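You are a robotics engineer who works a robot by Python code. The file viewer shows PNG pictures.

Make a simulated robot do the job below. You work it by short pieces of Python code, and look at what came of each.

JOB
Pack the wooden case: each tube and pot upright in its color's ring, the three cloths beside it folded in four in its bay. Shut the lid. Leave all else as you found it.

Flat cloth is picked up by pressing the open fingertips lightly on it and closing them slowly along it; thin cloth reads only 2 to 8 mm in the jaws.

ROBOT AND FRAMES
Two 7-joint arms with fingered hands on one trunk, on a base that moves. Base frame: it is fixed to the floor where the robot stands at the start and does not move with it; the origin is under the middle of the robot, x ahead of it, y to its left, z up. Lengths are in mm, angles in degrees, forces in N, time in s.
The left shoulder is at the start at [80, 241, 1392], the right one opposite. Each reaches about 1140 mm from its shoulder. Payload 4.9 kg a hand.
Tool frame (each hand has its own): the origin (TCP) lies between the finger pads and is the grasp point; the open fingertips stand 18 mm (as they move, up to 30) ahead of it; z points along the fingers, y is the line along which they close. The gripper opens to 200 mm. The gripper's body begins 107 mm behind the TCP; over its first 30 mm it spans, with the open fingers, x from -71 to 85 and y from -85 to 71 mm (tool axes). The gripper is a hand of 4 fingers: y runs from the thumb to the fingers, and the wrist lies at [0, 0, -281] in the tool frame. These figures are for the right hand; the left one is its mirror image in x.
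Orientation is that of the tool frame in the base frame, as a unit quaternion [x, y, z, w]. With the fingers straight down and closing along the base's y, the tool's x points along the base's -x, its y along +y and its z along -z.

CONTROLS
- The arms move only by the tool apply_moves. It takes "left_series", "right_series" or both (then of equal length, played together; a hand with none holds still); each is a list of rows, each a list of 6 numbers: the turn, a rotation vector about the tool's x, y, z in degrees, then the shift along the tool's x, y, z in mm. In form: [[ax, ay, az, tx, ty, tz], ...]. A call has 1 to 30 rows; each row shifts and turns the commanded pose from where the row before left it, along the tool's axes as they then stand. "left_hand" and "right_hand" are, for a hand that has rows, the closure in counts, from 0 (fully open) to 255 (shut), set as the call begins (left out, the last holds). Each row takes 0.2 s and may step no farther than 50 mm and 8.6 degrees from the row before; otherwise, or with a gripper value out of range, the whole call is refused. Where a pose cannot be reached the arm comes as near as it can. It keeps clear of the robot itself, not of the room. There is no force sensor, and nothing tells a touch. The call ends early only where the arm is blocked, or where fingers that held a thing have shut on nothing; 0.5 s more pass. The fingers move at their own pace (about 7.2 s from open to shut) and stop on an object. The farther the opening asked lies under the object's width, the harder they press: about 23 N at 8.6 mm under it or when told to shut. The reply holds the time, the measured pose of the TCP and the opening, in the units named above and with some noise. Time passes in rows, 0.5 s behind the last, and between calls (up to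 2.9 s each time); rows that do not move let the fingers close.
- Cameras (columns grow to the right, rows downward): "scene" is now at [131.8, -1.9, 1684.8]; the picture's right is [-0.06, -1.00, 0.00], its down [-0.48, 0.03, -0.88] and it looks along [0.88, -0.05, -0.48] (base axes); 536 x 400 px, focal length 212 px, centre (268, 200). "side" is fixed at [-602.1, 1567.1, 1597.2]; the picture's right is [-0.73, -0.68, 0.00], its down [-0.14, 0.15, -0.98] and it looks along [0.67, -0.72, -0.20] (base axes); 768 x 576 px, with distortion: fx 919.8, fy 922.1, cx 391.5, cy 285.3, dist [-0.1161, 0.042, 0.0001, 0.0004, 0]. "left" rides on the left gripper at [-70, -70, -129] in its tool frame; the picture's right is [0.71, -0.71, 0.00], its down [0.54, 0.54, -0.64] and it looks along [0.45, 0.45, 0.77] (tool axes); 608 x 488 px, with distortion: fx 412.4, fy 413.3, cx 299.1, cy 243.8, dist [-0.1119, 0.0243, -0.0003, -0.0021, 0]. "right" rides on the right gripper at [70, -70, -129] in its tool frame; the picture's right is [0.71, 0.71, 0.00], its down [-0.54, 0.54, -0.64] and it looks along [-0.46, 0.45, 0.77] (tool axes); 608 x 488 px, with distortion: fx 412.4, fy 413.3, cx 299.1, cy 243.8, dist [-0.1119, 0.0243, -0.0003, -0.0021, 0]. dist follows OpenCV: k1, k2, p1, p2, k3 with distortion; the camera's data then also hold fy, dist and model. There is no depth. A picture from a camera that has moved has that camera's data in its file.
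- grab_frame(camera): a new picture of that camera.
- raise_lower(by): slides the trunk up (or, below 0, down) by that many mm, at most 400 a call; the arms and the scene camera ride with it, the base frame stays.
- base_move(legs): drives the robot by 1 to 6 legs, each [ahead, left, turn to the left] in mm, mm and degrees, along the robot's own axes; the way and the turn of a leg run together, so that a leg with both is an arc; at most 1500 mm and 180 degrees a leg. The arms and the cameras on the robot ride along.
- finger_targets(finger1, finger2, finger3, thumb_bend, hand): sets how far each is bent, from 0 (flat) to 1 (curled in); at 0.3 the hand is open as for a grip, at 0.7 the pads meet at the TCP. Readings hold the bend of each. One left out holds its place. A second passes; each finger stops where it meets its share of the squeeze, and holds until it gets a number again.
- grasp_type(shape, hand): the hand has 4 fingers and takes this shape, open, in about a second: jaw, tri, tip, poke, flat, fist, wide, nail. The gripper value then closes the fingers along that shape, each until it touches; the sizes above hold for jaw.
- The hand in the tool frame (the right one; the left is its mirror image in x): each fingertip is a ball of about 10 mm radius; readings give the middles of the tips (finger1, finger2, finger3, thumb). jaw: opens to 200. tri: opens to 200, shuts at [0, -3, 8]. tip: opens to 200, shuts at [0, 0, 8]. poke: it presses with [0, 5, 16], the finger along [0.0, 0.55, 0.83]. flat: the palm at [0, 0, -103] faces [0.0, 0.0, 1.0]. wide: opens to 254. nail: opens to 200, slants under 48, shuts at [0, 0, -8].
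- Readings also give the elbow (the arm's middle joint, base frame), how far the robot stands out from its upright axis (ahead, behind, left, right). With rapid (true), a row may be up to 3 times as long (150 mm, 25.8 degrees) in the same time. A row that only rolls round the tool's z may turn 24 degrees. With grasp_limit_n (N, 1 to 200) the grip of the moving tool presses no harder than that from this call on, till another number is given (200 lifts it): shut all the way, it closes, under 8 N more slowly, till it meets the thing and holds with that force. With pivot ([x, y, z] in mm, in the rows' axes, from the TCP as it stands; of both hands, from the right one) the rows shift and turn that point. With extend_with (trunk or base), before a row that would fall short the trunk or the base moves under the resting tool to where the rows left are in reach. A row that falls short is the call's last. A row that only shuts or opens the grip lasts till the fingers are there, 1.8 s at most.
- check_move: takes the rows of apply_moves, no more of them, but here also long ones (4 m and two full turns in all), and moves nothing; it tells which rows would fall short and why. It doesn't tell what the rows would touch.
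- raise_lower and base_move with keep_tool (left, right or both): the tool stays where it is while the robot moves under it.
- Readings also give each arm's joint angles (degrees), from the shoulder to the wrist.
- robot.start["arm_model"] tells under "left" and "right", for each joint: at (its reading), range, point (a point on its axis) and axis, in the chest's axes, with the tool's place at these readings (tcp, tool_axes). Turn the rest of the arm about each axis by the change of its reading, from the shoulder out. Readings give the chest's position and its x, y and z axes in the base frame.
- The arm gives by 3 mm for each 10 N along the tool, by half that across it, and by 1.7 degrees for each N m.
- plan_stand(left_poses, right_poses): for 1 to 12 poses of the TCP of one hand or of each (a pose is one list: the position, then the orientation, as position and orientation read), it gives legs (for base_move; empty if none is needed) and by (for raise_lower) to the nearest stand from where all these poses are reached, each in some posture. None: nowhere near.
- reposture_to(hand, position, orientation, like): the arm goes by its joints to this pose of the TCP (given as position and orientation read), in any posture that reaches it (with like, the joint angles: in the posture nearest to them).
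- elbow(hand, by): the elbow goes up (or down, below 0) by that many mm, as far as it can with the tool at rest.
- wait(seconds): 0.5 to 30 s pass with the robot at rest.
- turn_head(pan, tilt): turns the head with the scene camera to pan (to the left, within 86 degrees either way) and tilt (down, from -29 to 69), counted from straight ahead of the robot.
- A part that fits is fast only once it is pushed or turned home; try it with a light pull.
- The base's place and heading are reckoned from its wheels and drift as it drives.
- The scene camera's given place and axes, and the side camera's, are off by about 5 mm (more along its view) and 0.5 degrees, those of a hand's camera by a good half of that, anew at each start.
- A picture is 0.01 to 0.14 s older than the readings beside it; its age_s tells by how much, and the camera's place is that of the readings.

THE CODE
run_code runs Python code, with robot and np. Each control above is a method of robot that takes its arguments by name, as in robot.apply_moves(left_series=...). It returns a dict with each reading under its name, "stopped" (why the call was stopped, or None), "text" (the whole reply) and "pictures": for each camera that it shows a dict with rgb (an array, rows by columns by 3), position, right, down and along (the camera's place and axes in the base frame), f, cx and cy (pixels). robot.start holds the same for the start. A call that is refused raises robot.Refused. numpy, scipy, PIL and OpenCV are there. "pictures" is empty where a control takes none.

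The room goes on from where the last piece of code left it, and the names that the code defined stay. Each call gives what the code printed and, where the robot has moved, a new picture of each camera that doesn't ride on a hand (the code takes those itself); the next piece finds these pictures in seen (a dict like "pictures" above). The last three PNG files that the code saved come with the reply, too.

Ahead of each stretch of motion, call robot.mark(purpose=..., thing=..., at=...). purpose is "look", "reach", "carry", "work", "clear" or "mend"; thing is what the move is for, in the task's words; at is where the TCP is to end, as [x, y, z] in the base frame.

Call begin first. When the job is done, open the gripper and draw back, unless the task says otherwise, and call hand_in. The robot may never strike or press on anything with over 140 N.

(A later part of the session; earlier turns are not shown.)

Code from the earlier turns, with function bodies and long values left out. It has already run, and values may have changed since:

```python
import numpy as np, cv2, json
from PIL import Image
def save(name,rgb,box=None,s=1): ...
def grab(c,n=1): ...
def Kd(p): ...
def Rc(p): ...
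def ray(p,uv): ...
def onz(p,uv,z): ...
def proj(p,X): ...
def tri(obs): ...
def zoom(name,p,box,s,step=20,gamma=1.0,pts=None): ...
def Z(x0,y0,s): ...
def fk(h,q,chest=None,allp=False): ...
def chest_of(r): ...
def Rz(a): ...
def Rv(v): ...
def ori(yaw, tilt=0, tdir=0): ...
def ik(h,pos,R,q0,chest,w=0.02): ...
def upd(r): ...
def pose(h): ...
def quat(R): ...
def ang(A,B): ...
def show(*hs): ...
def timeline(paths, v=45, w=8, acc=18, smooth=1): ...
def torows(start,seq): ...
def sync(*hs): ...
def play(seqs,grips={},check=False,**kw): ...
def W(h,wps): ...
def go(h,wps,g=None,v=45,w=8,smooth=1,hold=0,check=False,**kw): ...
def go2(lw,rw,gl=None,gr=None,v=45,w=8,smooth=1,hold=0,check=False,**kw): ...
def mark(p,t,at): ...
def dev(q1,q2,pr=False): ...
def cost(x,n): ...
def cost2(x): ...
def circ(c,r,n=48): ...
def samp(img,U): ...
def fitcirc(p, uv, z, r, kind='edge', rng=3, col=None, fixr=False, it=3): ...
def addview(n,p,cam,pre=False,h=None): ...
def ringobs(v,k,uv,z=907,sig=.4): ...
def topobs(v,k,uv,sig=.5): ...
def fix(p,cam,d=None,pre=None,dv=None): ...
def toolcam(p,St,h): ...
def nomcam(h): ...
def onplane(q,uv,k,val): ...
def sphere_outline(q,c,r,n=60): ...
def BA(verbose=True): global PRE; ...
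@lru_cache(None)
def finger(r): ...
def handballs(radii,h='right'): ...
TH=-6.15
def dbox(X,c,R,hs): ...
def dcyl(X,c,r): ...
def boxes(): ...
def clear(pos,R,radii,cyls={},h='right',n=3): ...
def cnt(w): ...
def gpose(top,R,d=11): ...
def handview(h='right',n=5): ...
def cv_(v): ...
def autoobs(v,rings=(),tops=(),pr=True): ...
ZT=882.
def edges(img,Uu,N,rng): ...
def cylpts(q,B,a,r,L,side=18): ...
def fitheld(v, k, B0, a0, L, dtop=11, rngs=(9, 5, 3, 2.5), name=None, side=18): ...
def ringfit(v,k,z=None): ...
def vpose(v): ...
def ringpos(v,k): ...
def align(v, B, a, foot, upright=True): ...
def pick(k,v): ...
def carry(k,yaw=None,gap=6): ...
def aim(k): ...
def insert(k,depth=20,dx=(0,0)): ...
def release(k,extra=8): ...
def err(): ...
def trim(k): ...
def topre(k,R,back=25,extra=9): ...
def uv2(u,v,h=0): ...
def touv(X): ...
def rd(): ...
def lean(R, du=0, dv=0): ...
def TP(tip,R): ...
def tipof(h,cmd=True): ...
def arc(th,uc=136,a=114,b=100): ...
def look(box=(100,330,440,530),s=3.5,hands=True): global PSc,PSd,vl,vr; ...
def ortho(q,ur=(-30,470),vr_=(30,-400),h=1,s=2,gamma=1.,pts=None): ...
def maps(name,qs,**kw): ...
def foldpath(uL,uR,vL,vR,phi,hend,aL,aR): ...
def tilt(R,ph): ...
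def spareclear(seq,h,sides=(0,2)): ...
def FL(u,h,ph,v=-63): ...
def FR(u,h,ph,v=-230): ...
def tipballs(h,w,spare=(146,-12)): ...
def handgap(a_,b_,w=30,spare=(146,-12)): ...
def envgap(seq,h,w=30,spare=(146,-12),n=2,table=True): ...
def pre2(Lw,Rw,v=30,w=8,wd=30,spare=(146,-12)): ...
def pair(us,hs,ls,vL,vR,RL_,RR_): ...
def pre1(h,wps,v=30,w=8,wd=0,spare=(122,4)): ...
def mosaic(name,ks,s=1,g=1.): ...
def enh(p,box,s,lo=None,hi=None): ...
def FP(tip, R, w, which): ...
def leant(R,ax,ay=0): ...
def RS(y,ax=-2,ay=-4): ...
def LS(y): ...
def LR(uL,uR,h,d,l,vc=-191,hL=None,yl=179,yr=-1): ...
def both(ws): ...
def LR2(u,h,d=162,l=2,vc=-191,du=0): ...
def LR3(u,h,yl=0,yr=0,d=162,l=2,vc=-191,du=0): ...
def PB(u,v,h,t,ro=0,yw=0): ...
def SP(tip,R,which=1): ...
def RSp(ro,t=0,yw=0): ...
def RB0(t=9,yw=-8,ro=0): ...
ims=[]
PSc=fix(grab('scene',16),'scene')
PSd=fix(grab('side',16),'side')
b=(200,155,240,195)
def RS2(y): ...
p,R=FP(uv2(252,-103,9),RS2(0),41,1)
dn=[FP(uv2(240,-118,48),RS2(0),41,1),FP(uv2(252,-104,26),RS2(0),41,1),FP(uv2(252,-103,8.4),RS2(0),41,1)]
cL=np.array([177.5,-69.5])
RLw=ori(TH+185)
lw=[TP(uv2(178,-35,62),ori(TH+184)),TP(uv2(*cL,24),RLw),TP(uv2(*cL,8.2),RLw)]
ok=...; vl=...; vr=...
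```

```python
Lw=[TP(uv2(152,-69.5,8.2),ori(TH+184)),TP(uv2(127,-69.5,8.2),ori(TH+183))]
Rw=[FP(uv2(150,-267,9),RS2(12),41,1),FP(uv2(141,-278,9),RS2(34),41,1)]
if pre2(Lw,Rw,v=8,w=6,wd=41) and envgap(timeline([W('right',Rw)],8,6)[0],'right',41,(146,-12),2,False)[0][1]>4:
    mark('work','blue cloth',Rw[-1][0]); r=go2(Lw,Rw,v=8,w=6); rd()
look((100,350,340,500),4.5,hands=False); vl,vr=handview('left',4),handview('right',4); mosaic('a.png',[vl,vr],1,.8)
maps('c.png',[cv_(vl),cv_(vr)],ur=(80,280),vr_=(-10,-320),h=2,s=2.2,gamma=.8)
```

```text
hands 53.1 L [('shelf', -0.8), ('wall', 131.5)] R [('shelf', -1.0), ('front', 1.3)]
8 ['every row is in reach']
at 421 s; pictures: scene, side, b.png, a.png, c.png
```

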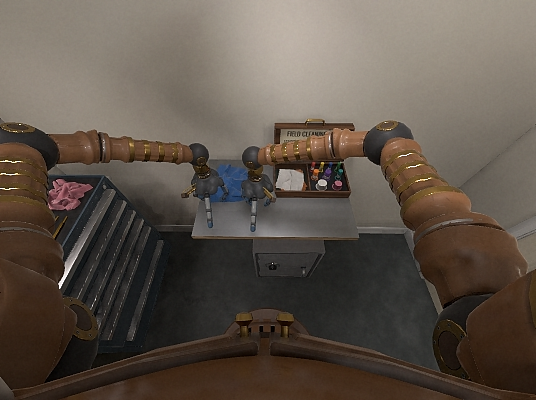

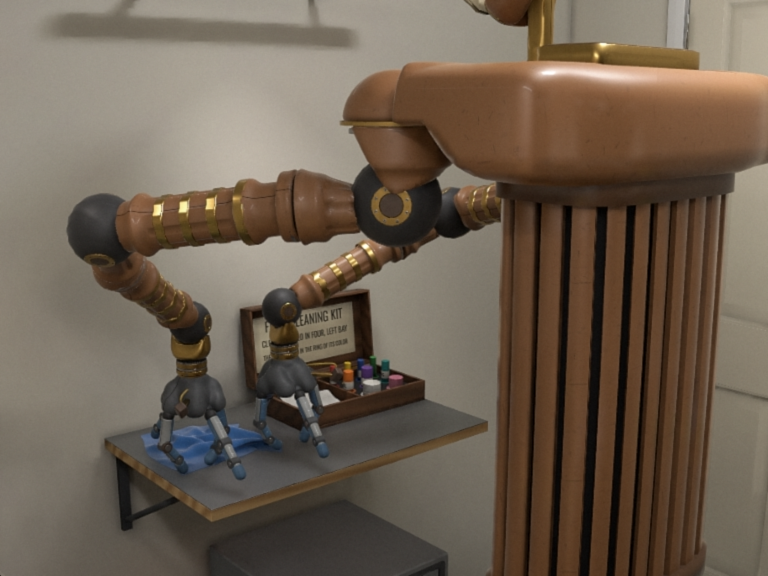

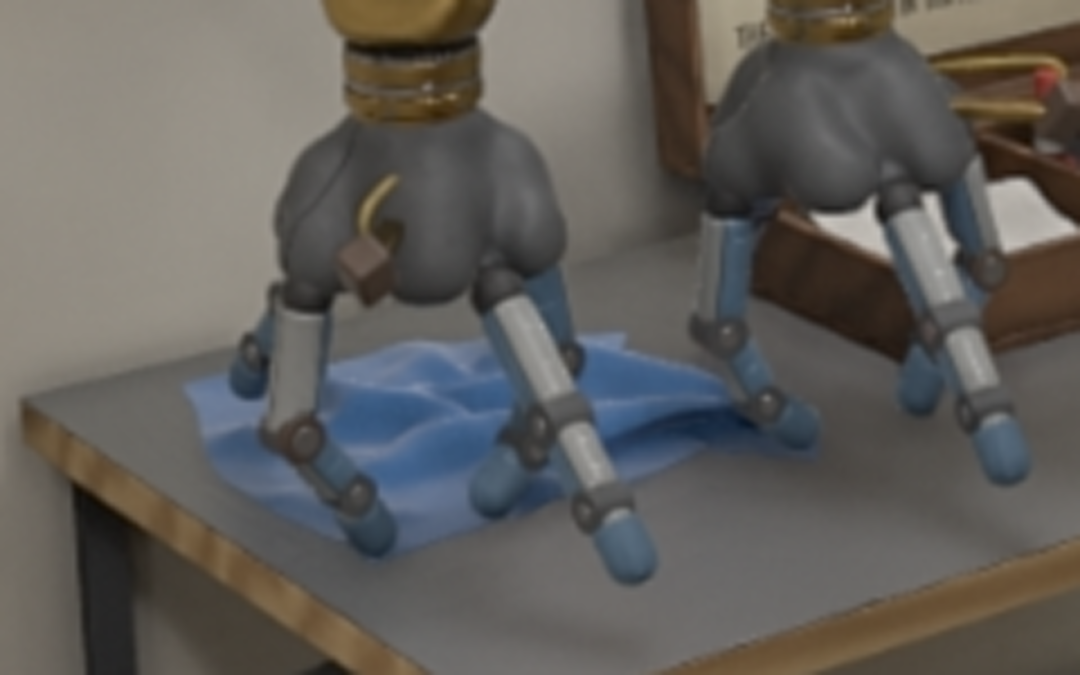

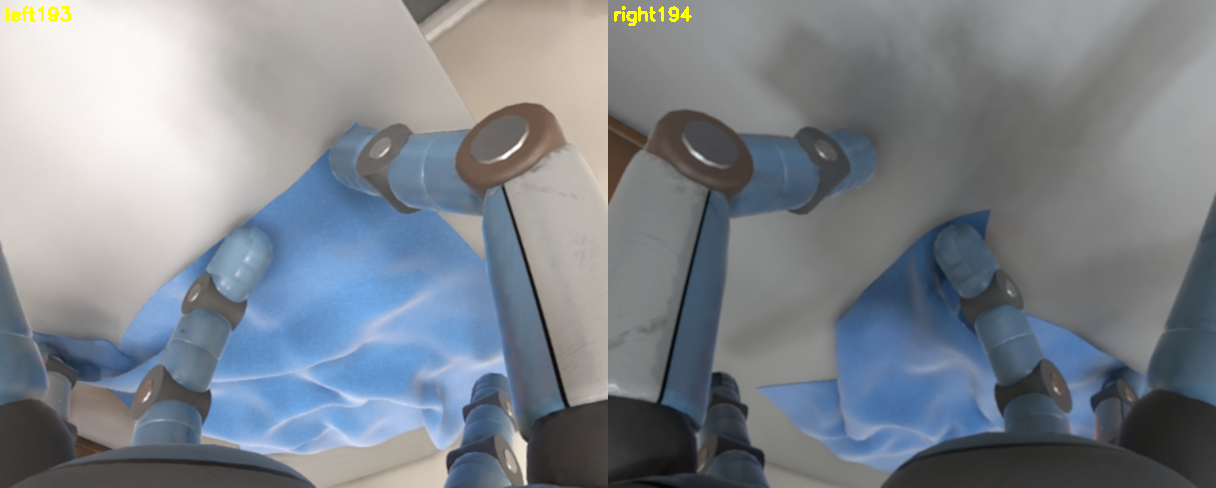

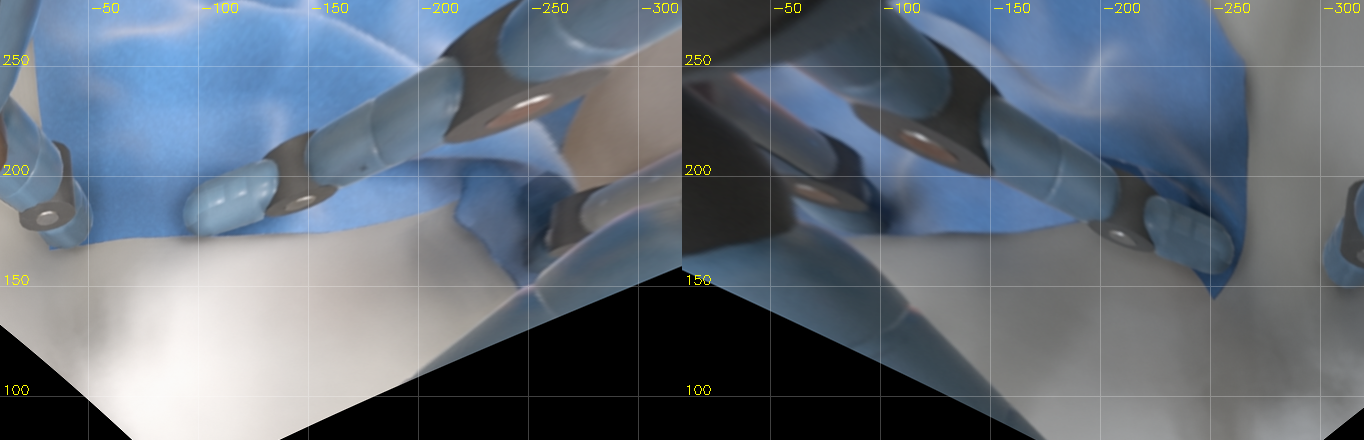

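```python
Lw=[TP(uv2(142,-69.5,8.2),ori(TH+184)),TP(uv2(107,-69.5,8.2),ori(TH+183))]
Rw=[FP(uv2(139,-266,9),RS2(8),41,1),FP(uv2(121,-278,9),RS2(32),41,1)]
if pre2(Lw,Rw,v=10,w=6,wd=41) and envgap(timeline([W('right',Rw)],8,6)[0],'right',41,(146,-12),2,False)[0][1]>4:
    mark('work','blue cloth',Rw[-1][0]); r=go2(Lw,Rw,v=10,w=6); rd()
look((100,350,340,500),4.5,hands=False); vl,vr=handview('left',4),handview('right',4); mosaic('a.png',[vl,vr],1,.8)
maps('c.png',[cv_(vl),cv_(vr)],ur=(60,260),vr_=(-10,-320),h=2,s=2.2,gamma=.8)
```

```text
hands 52.9 L [('shelf', -0.8), ('wall', 132.4)] R [('shelf', -1.0), ('front', 23.1)]
9 ['every row is in reach']
left uv [108.2 -70.   17.3] dz 1.1 w 40.5 tips [ 0.1 30.3  7.9] [ -0.4 -29.4   7.9] low [-0.8 -0.4] t 423.1
right uv [ 135.7 -303.1   18.8] dz 1.4 w 41.3 tips [ 0.5 30.4  8.1] [  0.  -29.9   7.8] low [-0.2  1.9] t 423.1
at 423 s; pictures: scene, side, b.png, a.png, c.png
```

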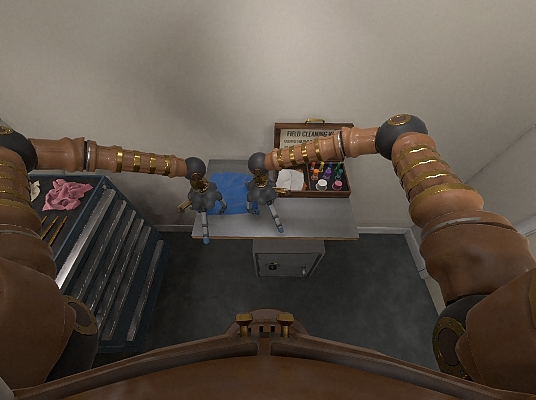

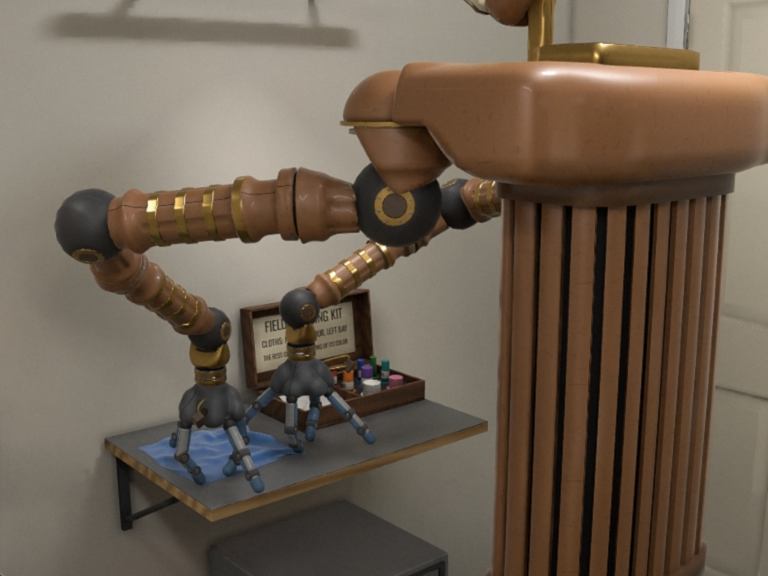

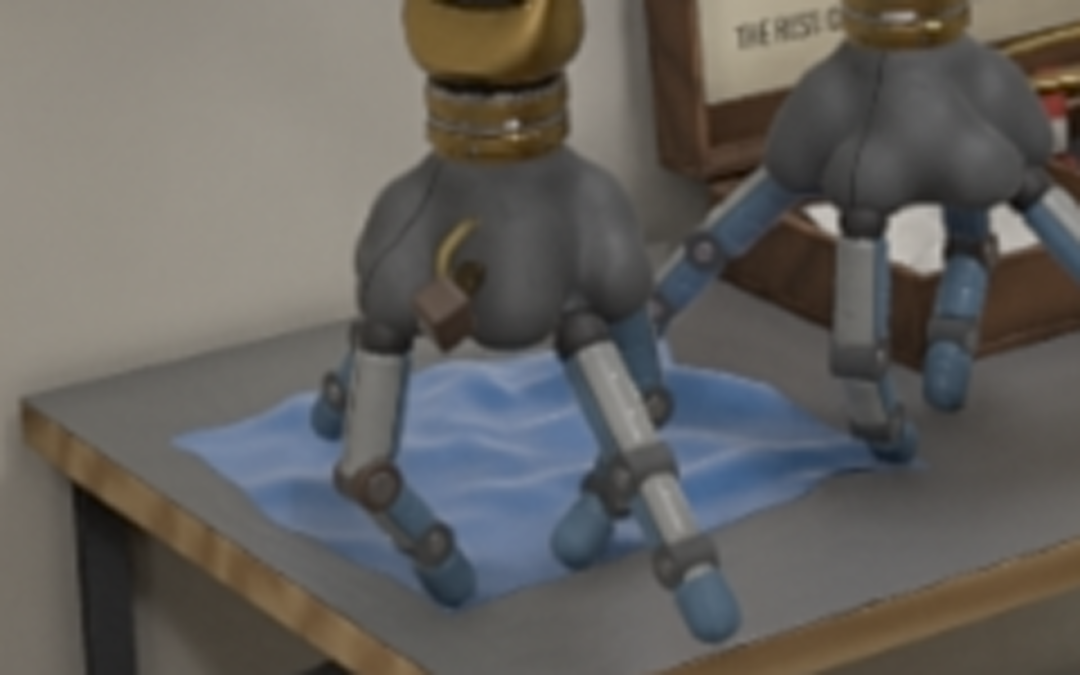

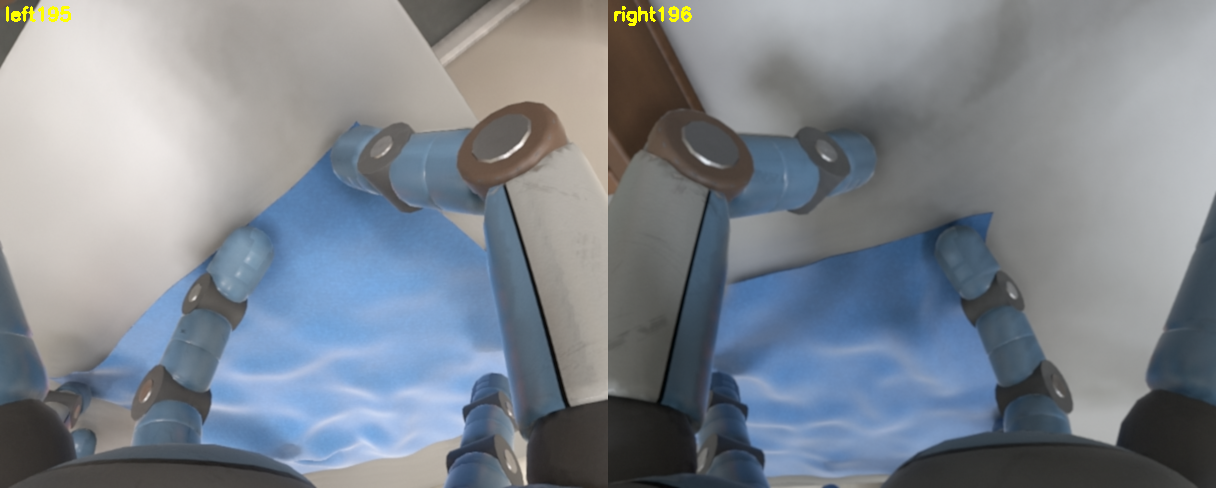

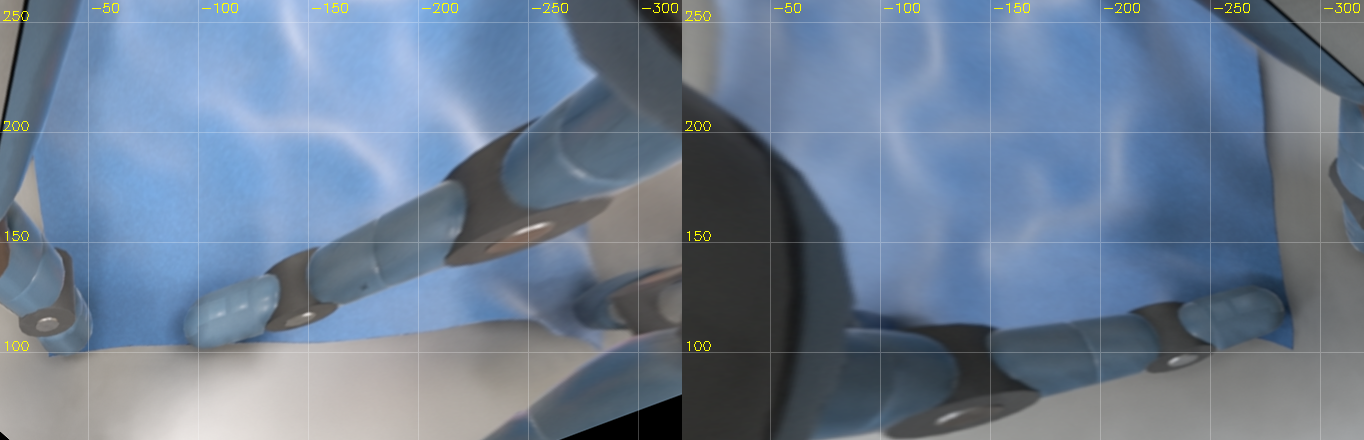

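```python
import inspect
rd(); show()
look()
```

```text
left uv [108.2 -70.   17.3] dz 1.1 w 40.5 tips [ 0.1 30.3  7.9] [ -0.4 -29.4   7.9] low [-0.8 -0.4] t 423.1
right uv [ 135.7 -303.1   18.8] dz 1.4 w 41.3 tips [ 0.5 30.4  8.1] [  0.  -29.9   7.8] low [-0.2  1.9] t 423.1
left [771.9 597.2 899.3] z [0.004, 0.006, -1.0] yaw 176.6 w 40.5 q [46.4, 87.9, -125.9, 106.4, 75.4, -56.7, -22.2] t 423.1
right [774.3 362.5 900.8] z [0.011, -0.028, -1.0] yaw 26.0 w 41.3 q [15.7, 82.1, -117.7, 91.5, 79.0, -64.2, -41.2] t 423.1
at 423 s; pictures: b.png, a.png, c.png
```

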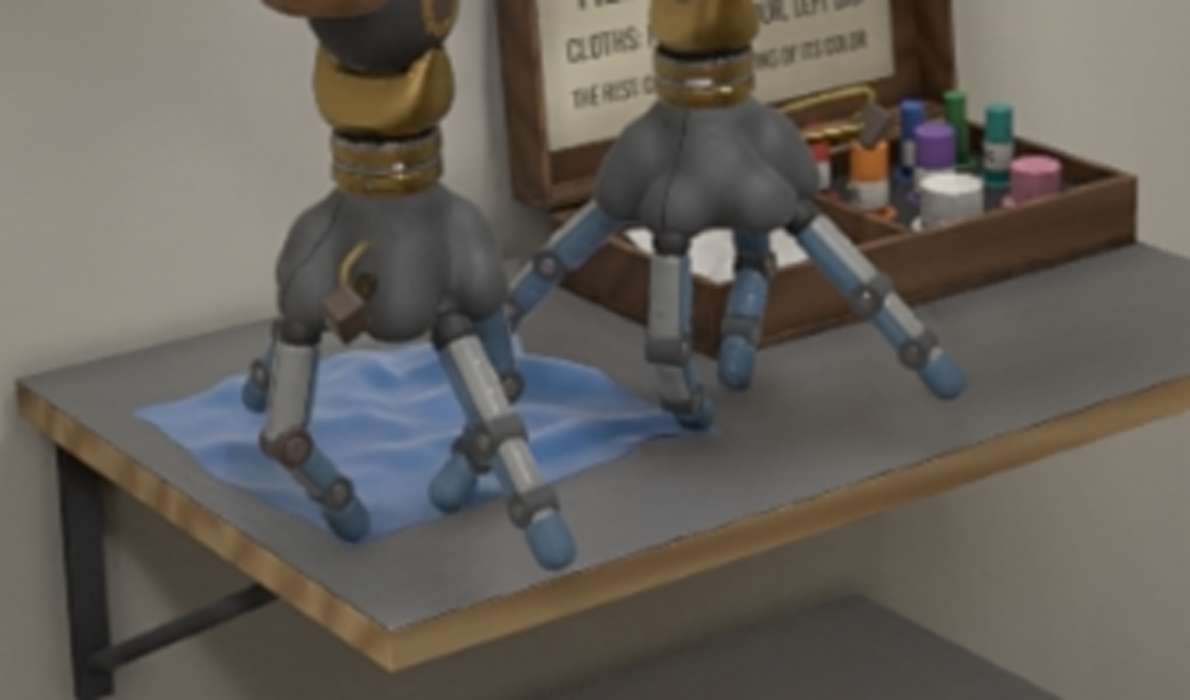

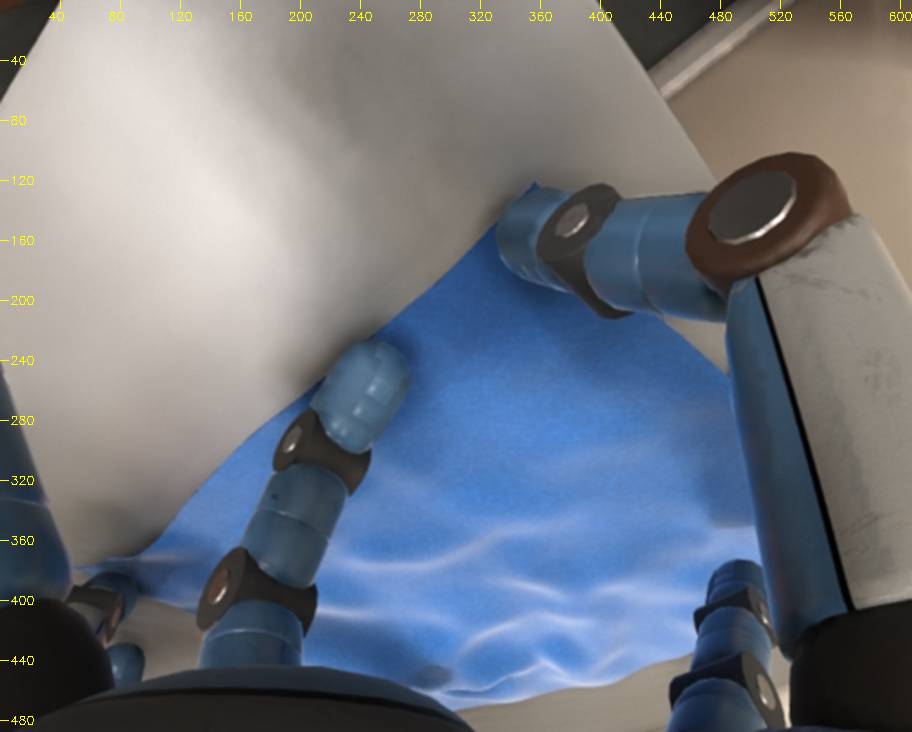

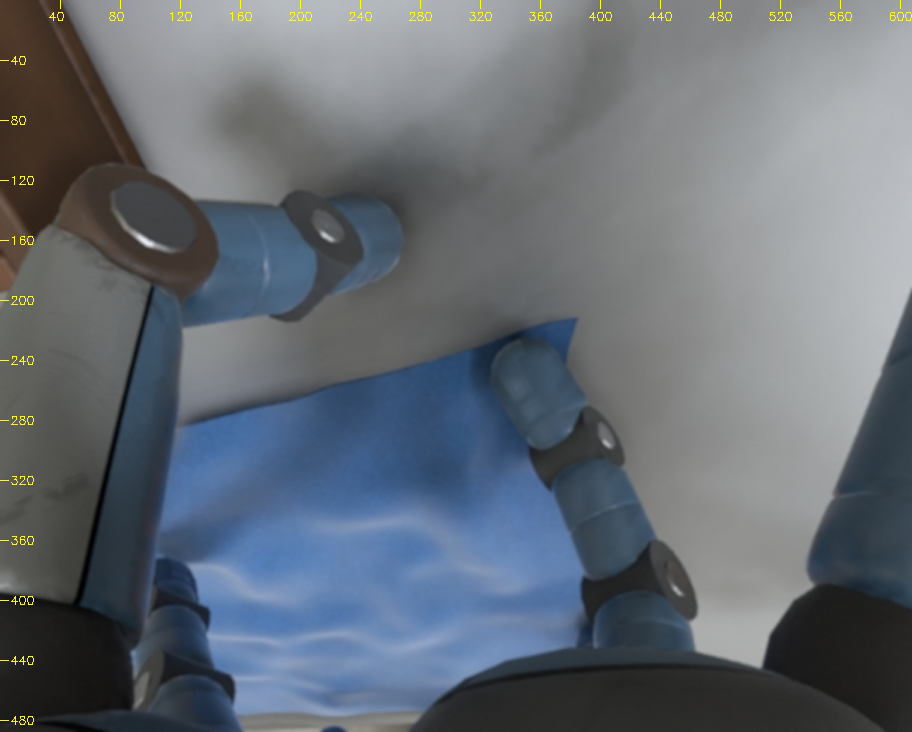

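```python
Lp=cv_(vl); Rp=cv_(vr)
maps('a.png',[Lp,Rp],ur=(50,400),vr_=(10,-340),h=1,s=2,gamma=.9,pts=[(110,-279),(119,-220)])
maps('c.png',[PSc,PSd],ur=(50,400),vr_=(10,-340),h=1,s=2,gamma=.9)
for px in [(384,212),(375,240),(396,380),(392,400),(120,283),(200,264)]:
    print(px,touv(onz(Rp,px,ZT+1.5)))
for px in [(356,121),(330,150),(240,228),(160,294),(95,368),(52,378),(440,213),(485,253)]:
    print(px,touv(onz(Lp,px,ZT+1.5)))
```

```text
(384, 212) [ 101.6 -287.     1.5]
(375, 240) [ 107.1 -272.4    1.5]
(396, 380) [ 105.9 -155.3    1.5]
(392, 400) [ 110.2 -131.1    1.5]
(120, 283) [ 237.4 -271.7    1.5]
(200, 264) [ 191.3 -275.4    1.5]
(356, 121) [ 98.3 -32.2   1.5]
(330, 150) [100.9 -46.7   1.5]
(240, 228) [103.2 -99.6   1.5]
(160, 294) [ 104.1 -160.6    1.5]
(95, 368) [ 115.7 -248.5    1.5]
(52, 378) [ 102.5 -282.6    1.5]
(440, 213) [155.6 -30.2   1.5]
(485, 253) [190.9 -25.6   1.5]
at 423 s; pictures: a.png, c.png
```

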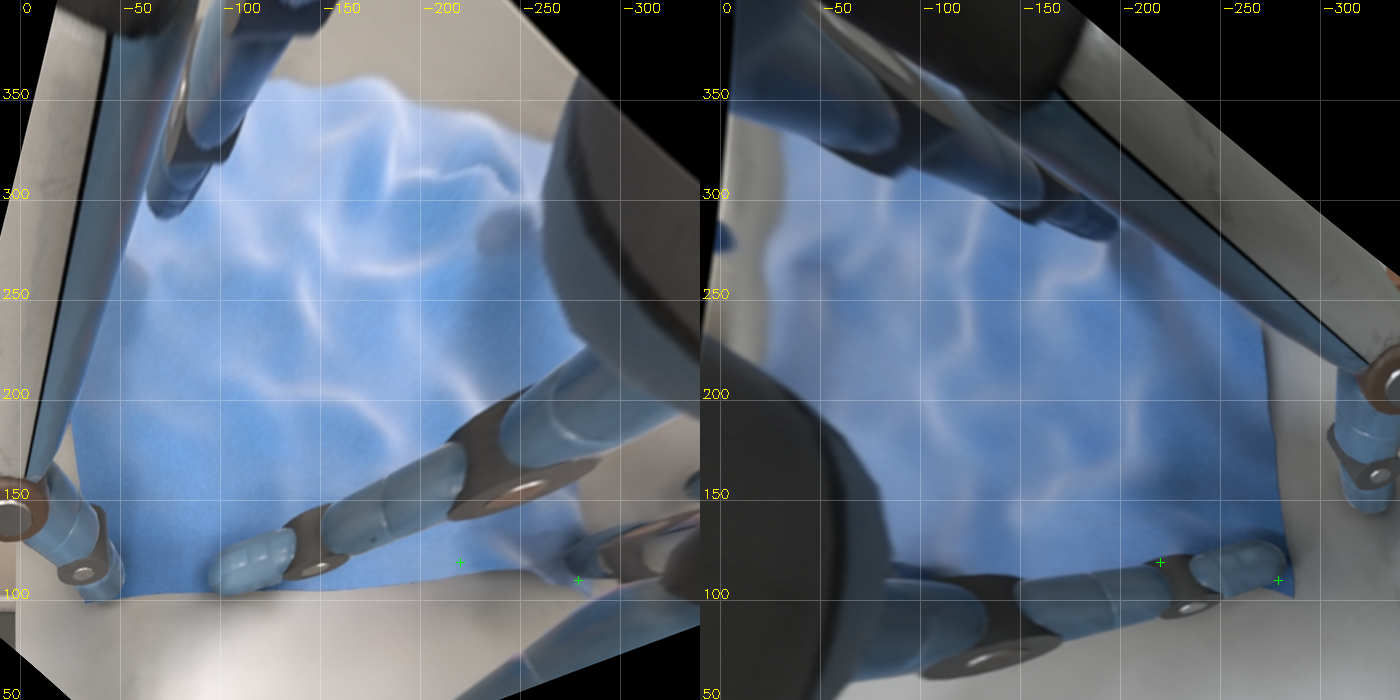

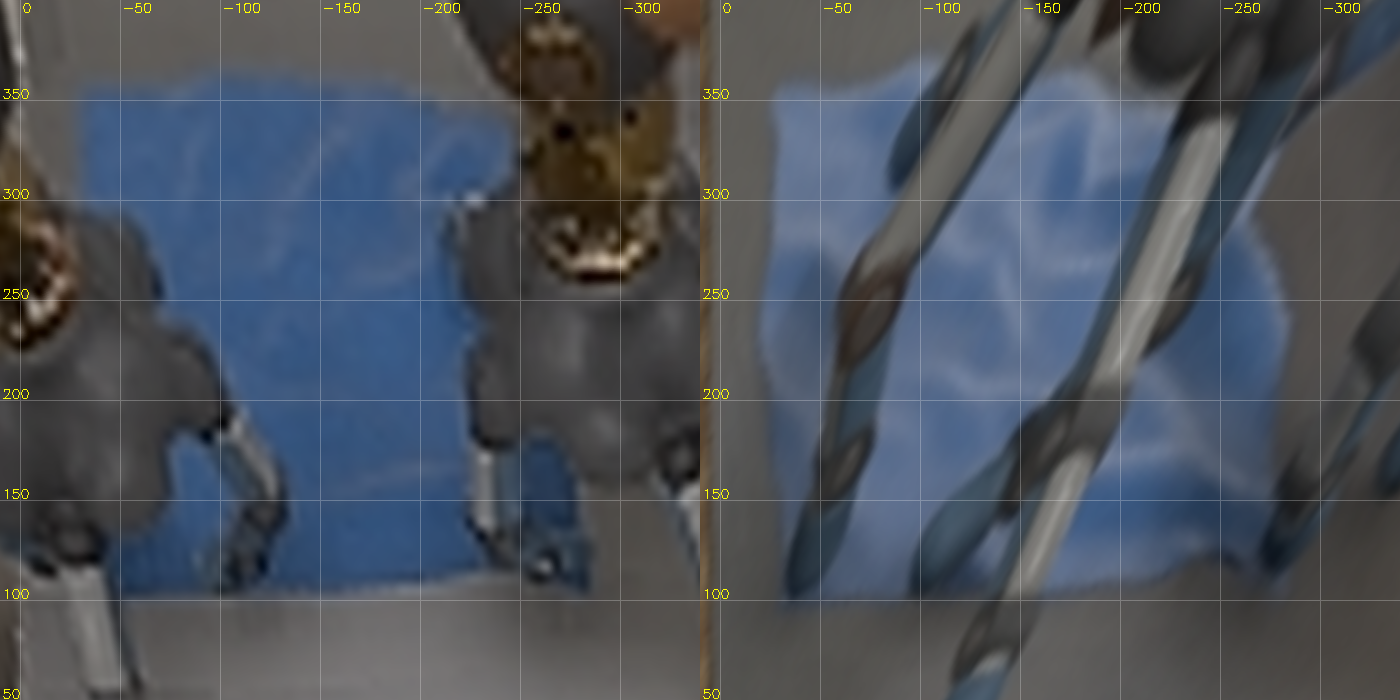

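```python
Rw=[FP(uv2(121,-278,19),RS2(32),41,1),TP(uv2(113.5,-250,24),ori(TH-6)),TP(uv2(113.5,-249.5,16),ori(TH-6))]
ok,e=pre1('right',Rw,v=20,w=8,wd=41,spare=(146,-12))
print(ok,e)
if ok:
    mark('reach','blue cloth',Rw[-1][0])
    go('right',Rw,v=20,w=8); rd()
    look()
    maps('a.png',[cv_(vl),cv_(vr)],ur=(50,400),vr_=(10,-340),h=1,s=2,gamma=.9,pts=[(110.4,-279.2),(116.6,-220)])
```

```text
7 hands 19.0 [('shelf', 6.8), ('front', 26.0), ('left', 26.0)] ['every row is in reach']
True 6.8
left uv [108.1 -70.2  17.2] dz 1.0 w 41.6 tips [ 0.1 30.3  7.9] [ -0.4 -29.4   7.9] low [-0.9 -0.5] t 424.9
right uv [ 112.8 -249.8   25.2] dz 1.2 w 41.3 tips [ 0.5 30.4  8.1] [  0.  -29.9   7.8] low [7.  7.5] t 424.9
at 425 s; pictures: scene, side, b.png, c.png, a.png
```

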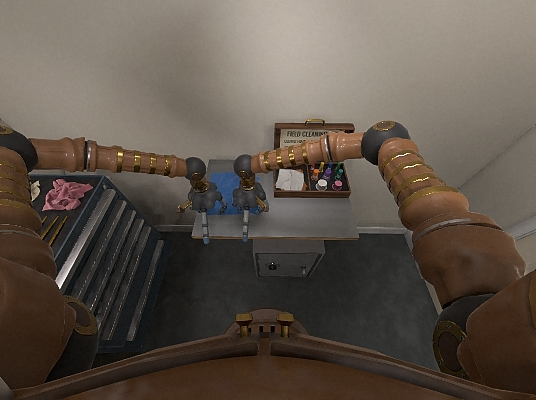

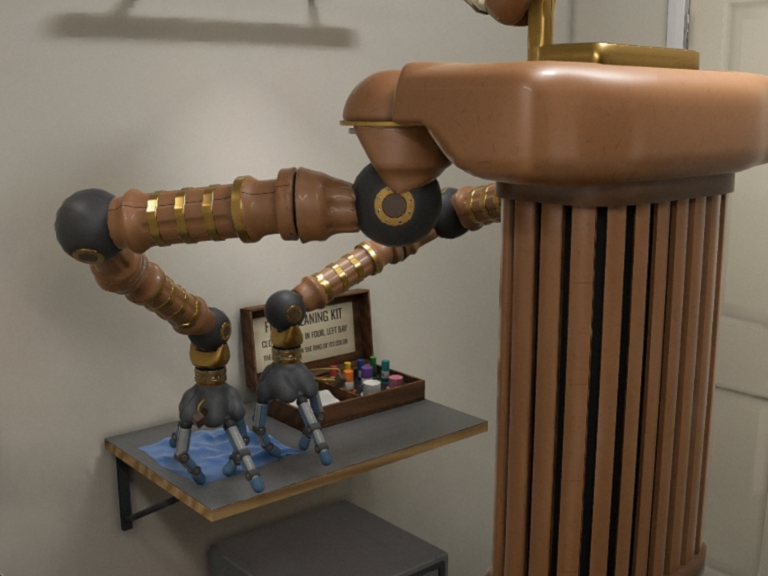

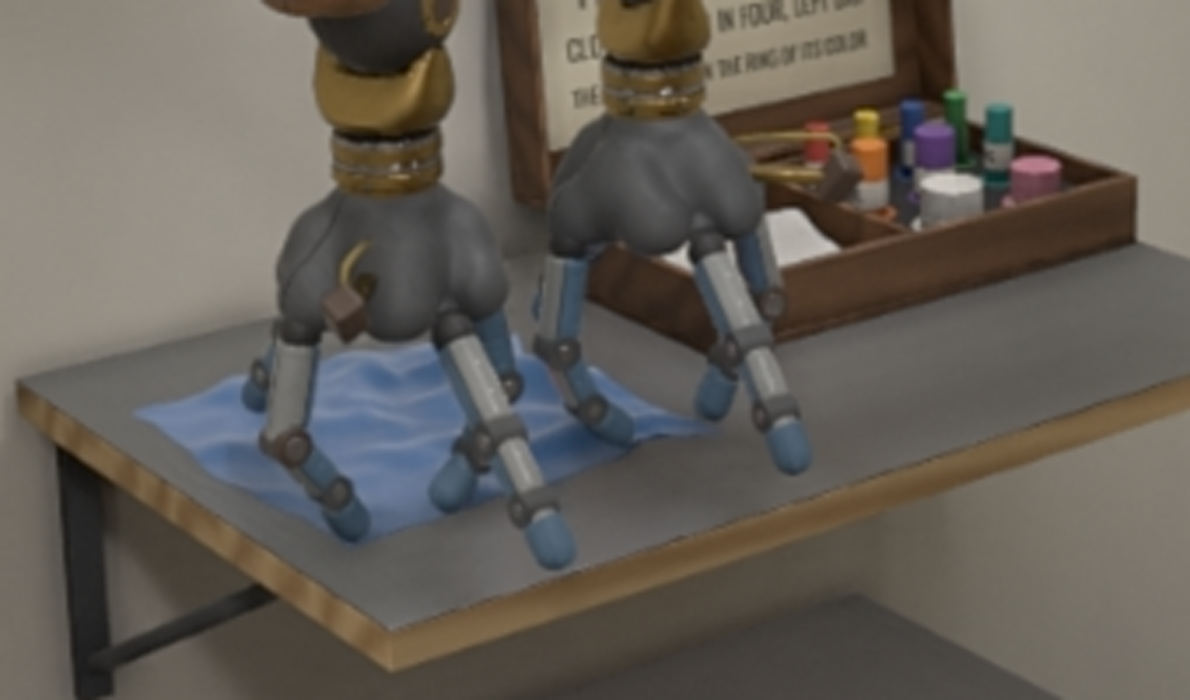

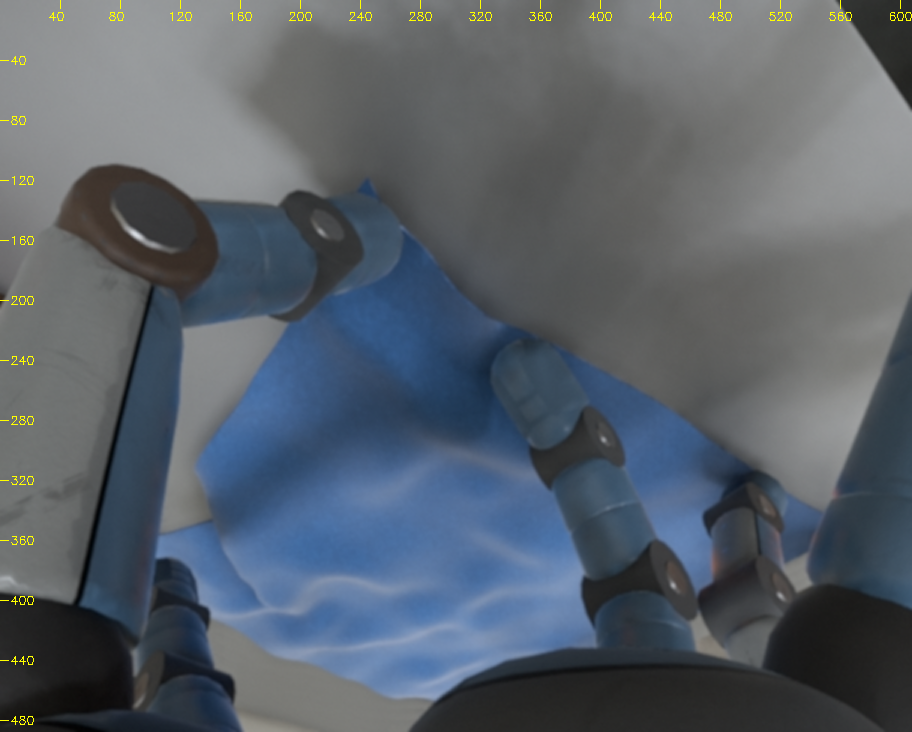

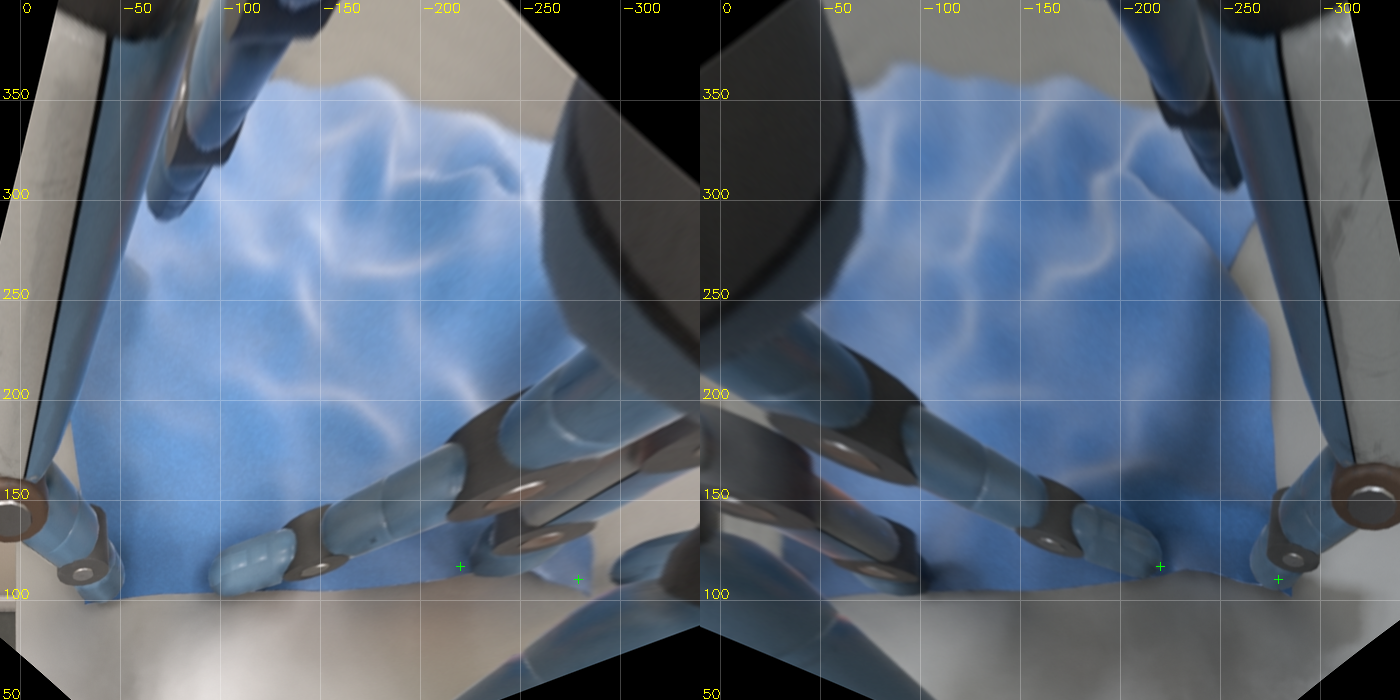

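```python
mark('reach','blue cloth',uv2(115,-249.5,16))
go('right',[TP(uv2(115,-249.5,12),ori(TH-8)),TP(uv2(115,-249.5,8.2),ori(TH-8))],v=6,w=4)
ws=[LR(107,115,7.8,180,0,-159.5,yl=183,yr=-8),LR(108,117.5,7.8,140,4.5,-159.5,yl=183,yr=-8)]
Lw,Rw=both(ws)
print(pre2(Lw,Rw,v=3.05,wd=10,spare=(122,4)))
rd()
```

```text
hands 15.4 L [('shelf', -2.4), ('front', 220.0)] R [('shelf', -2.4), ('left', 76.5)]
8 ['every row is in reach']
True
left uv [108.  -70.1  17.3] dz 1.1 w 40.8 tips [ 0.1 30.3  7.9] [ -0.4 -29.4   7.9] low [-0.8 -0.4] t 425.8
right uv [ 114.  -248.6   18.1] dz 1.9 w 41.6 tips [ 0.5 30.4  8.1] [  0.  -29.9   7.8] low [0.  0.3] t 425.8
at 426 s; pictures: scene, side
```

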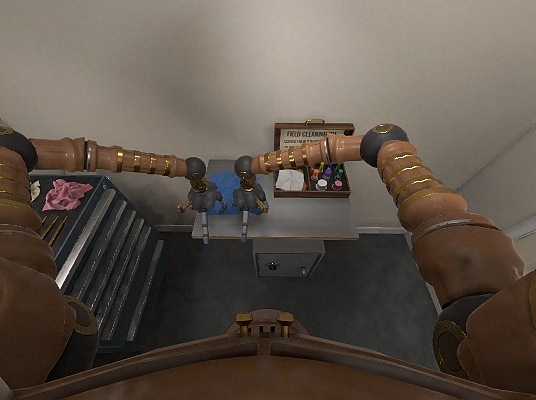

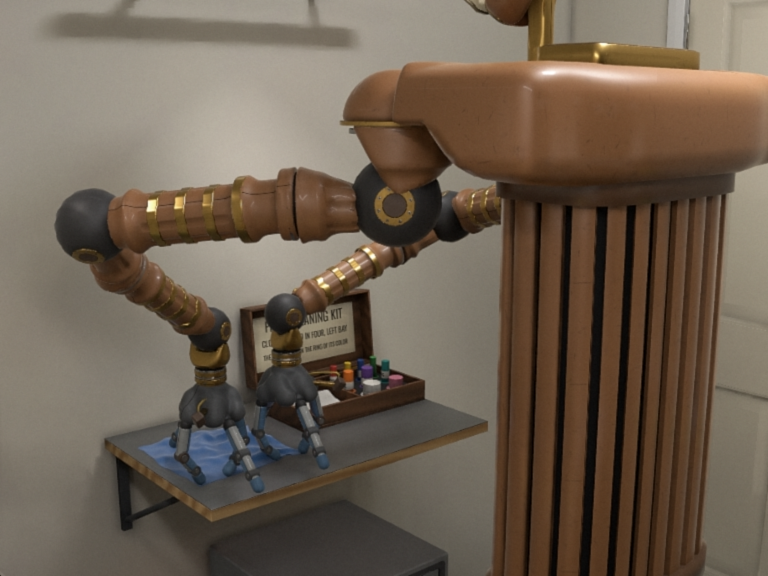

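```python
mark('reach','blue cloth',uv2(113,-160,16))
go2(Lw,Rw,gl=255,gr=255,v=3.05,hold=4); rd()
look()
```

```text
left uv [108.5 -88.9  19. ] dz 3.2 w 0.0 tips [ 0.2  6.  11.2] [ 0.2 -7.6  8.4] low [-1.7  0. ] t 428.7
right uv [ 118.  -229.7   20.1] dz 4.3 w 0.0 tips [-0.3  6.1 11.2] [ 0.5 -7.1 10. ] low [-0.6 -0.4] t 428.7
at 429 s; pictures: scene, side, b.png, a.png, c.png
```

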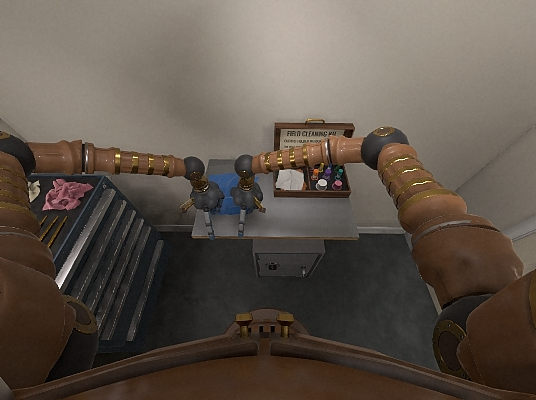

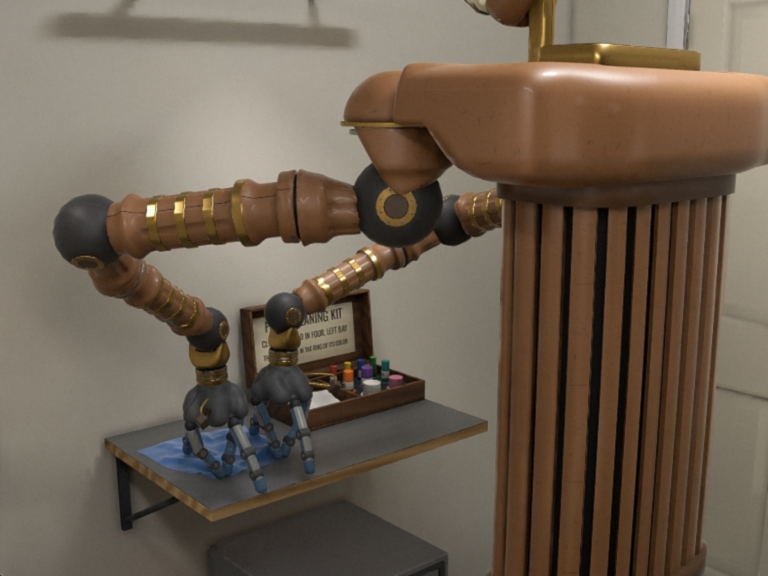

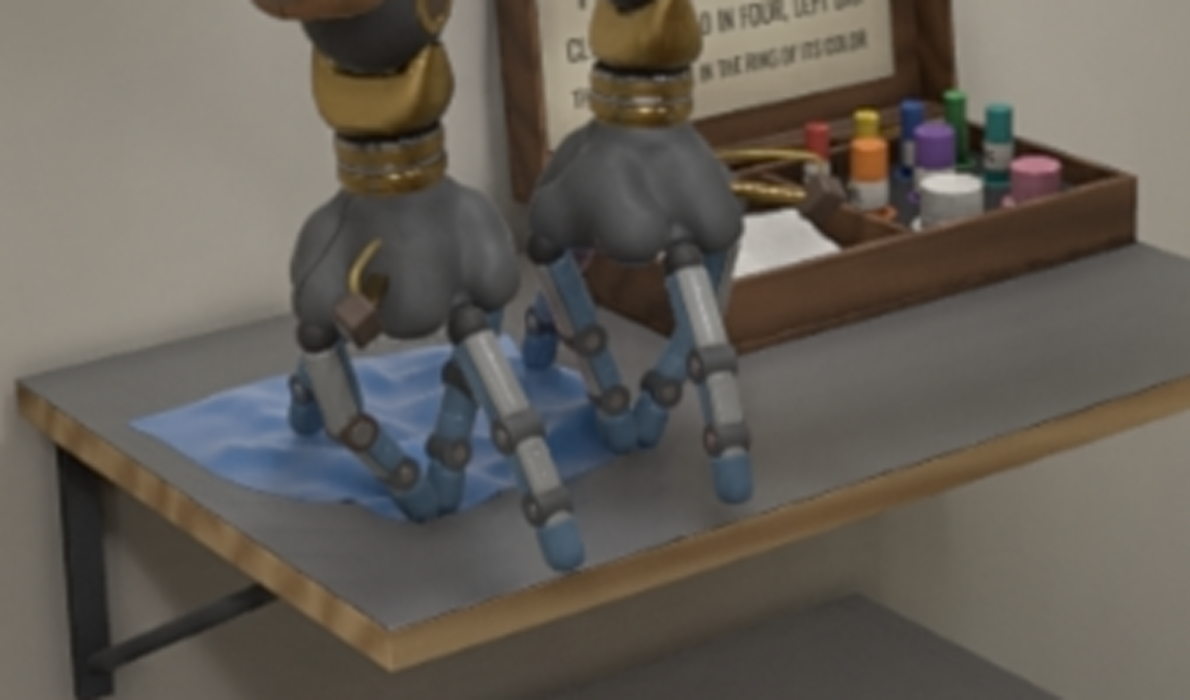

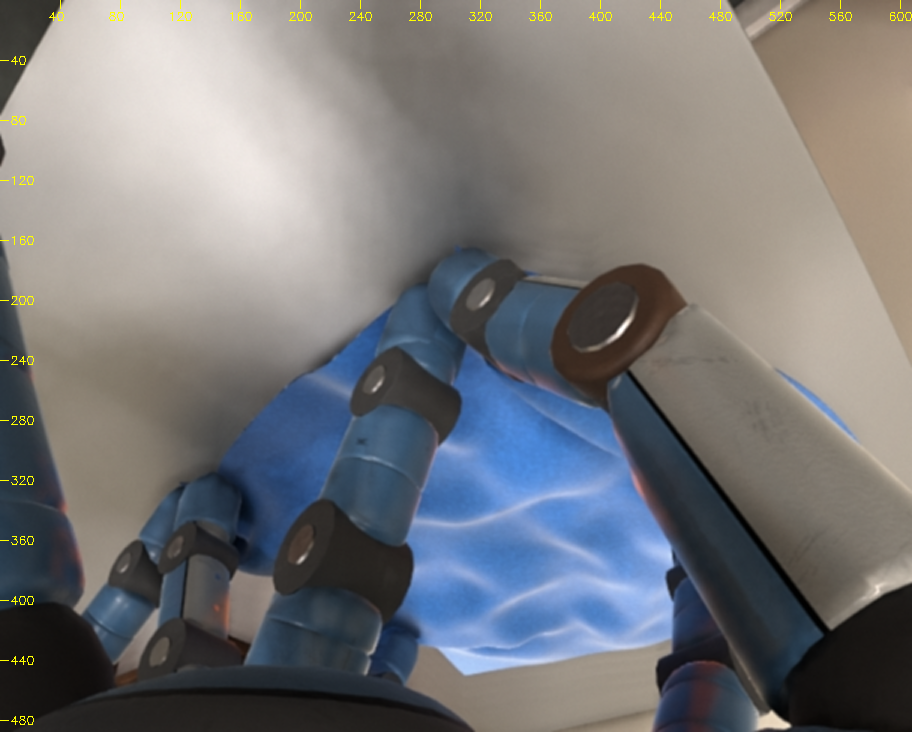

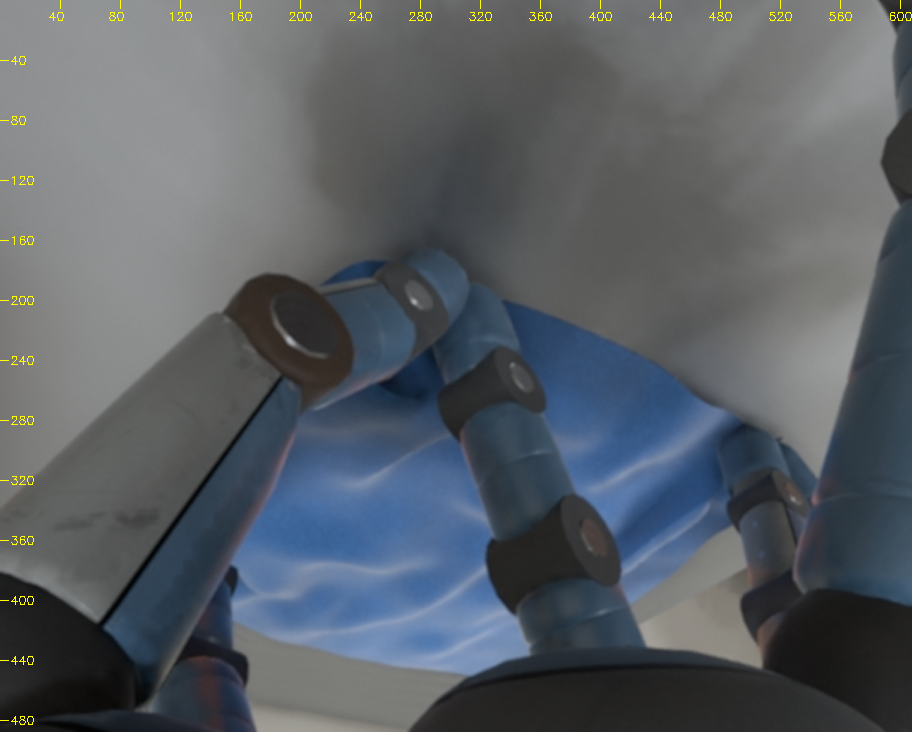

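```python
Lw,Rw=both([LR(108,117.5,25,141,4.5,-159.5,yl=183,yr=-8),LR(112,118,55,143,4.2,-159.5,yl=182,yr=-6)])
mark('work','blue cloth',uv2(115,-160,63))
go2(Lw,Rw,v=[10,18]); rd()
look()
```

```text
left uv [112.4 -87.2  63.2] dz 0.2 w 0.0 tips [-0.7  9.8  9.5] [-0.5 -7.3  8.4] low [44.5 44.3] t 430.2
right uv [ 117.7 -231.1   64. ] dz 1.0 w 0.0 tips [ 0.  10.2 10.7] [ 0.3 -7.1  8.3] low [44.1 45.2] t 430.2
at 430 s; pictures: scene, side, b.png, a.png, c.png
```

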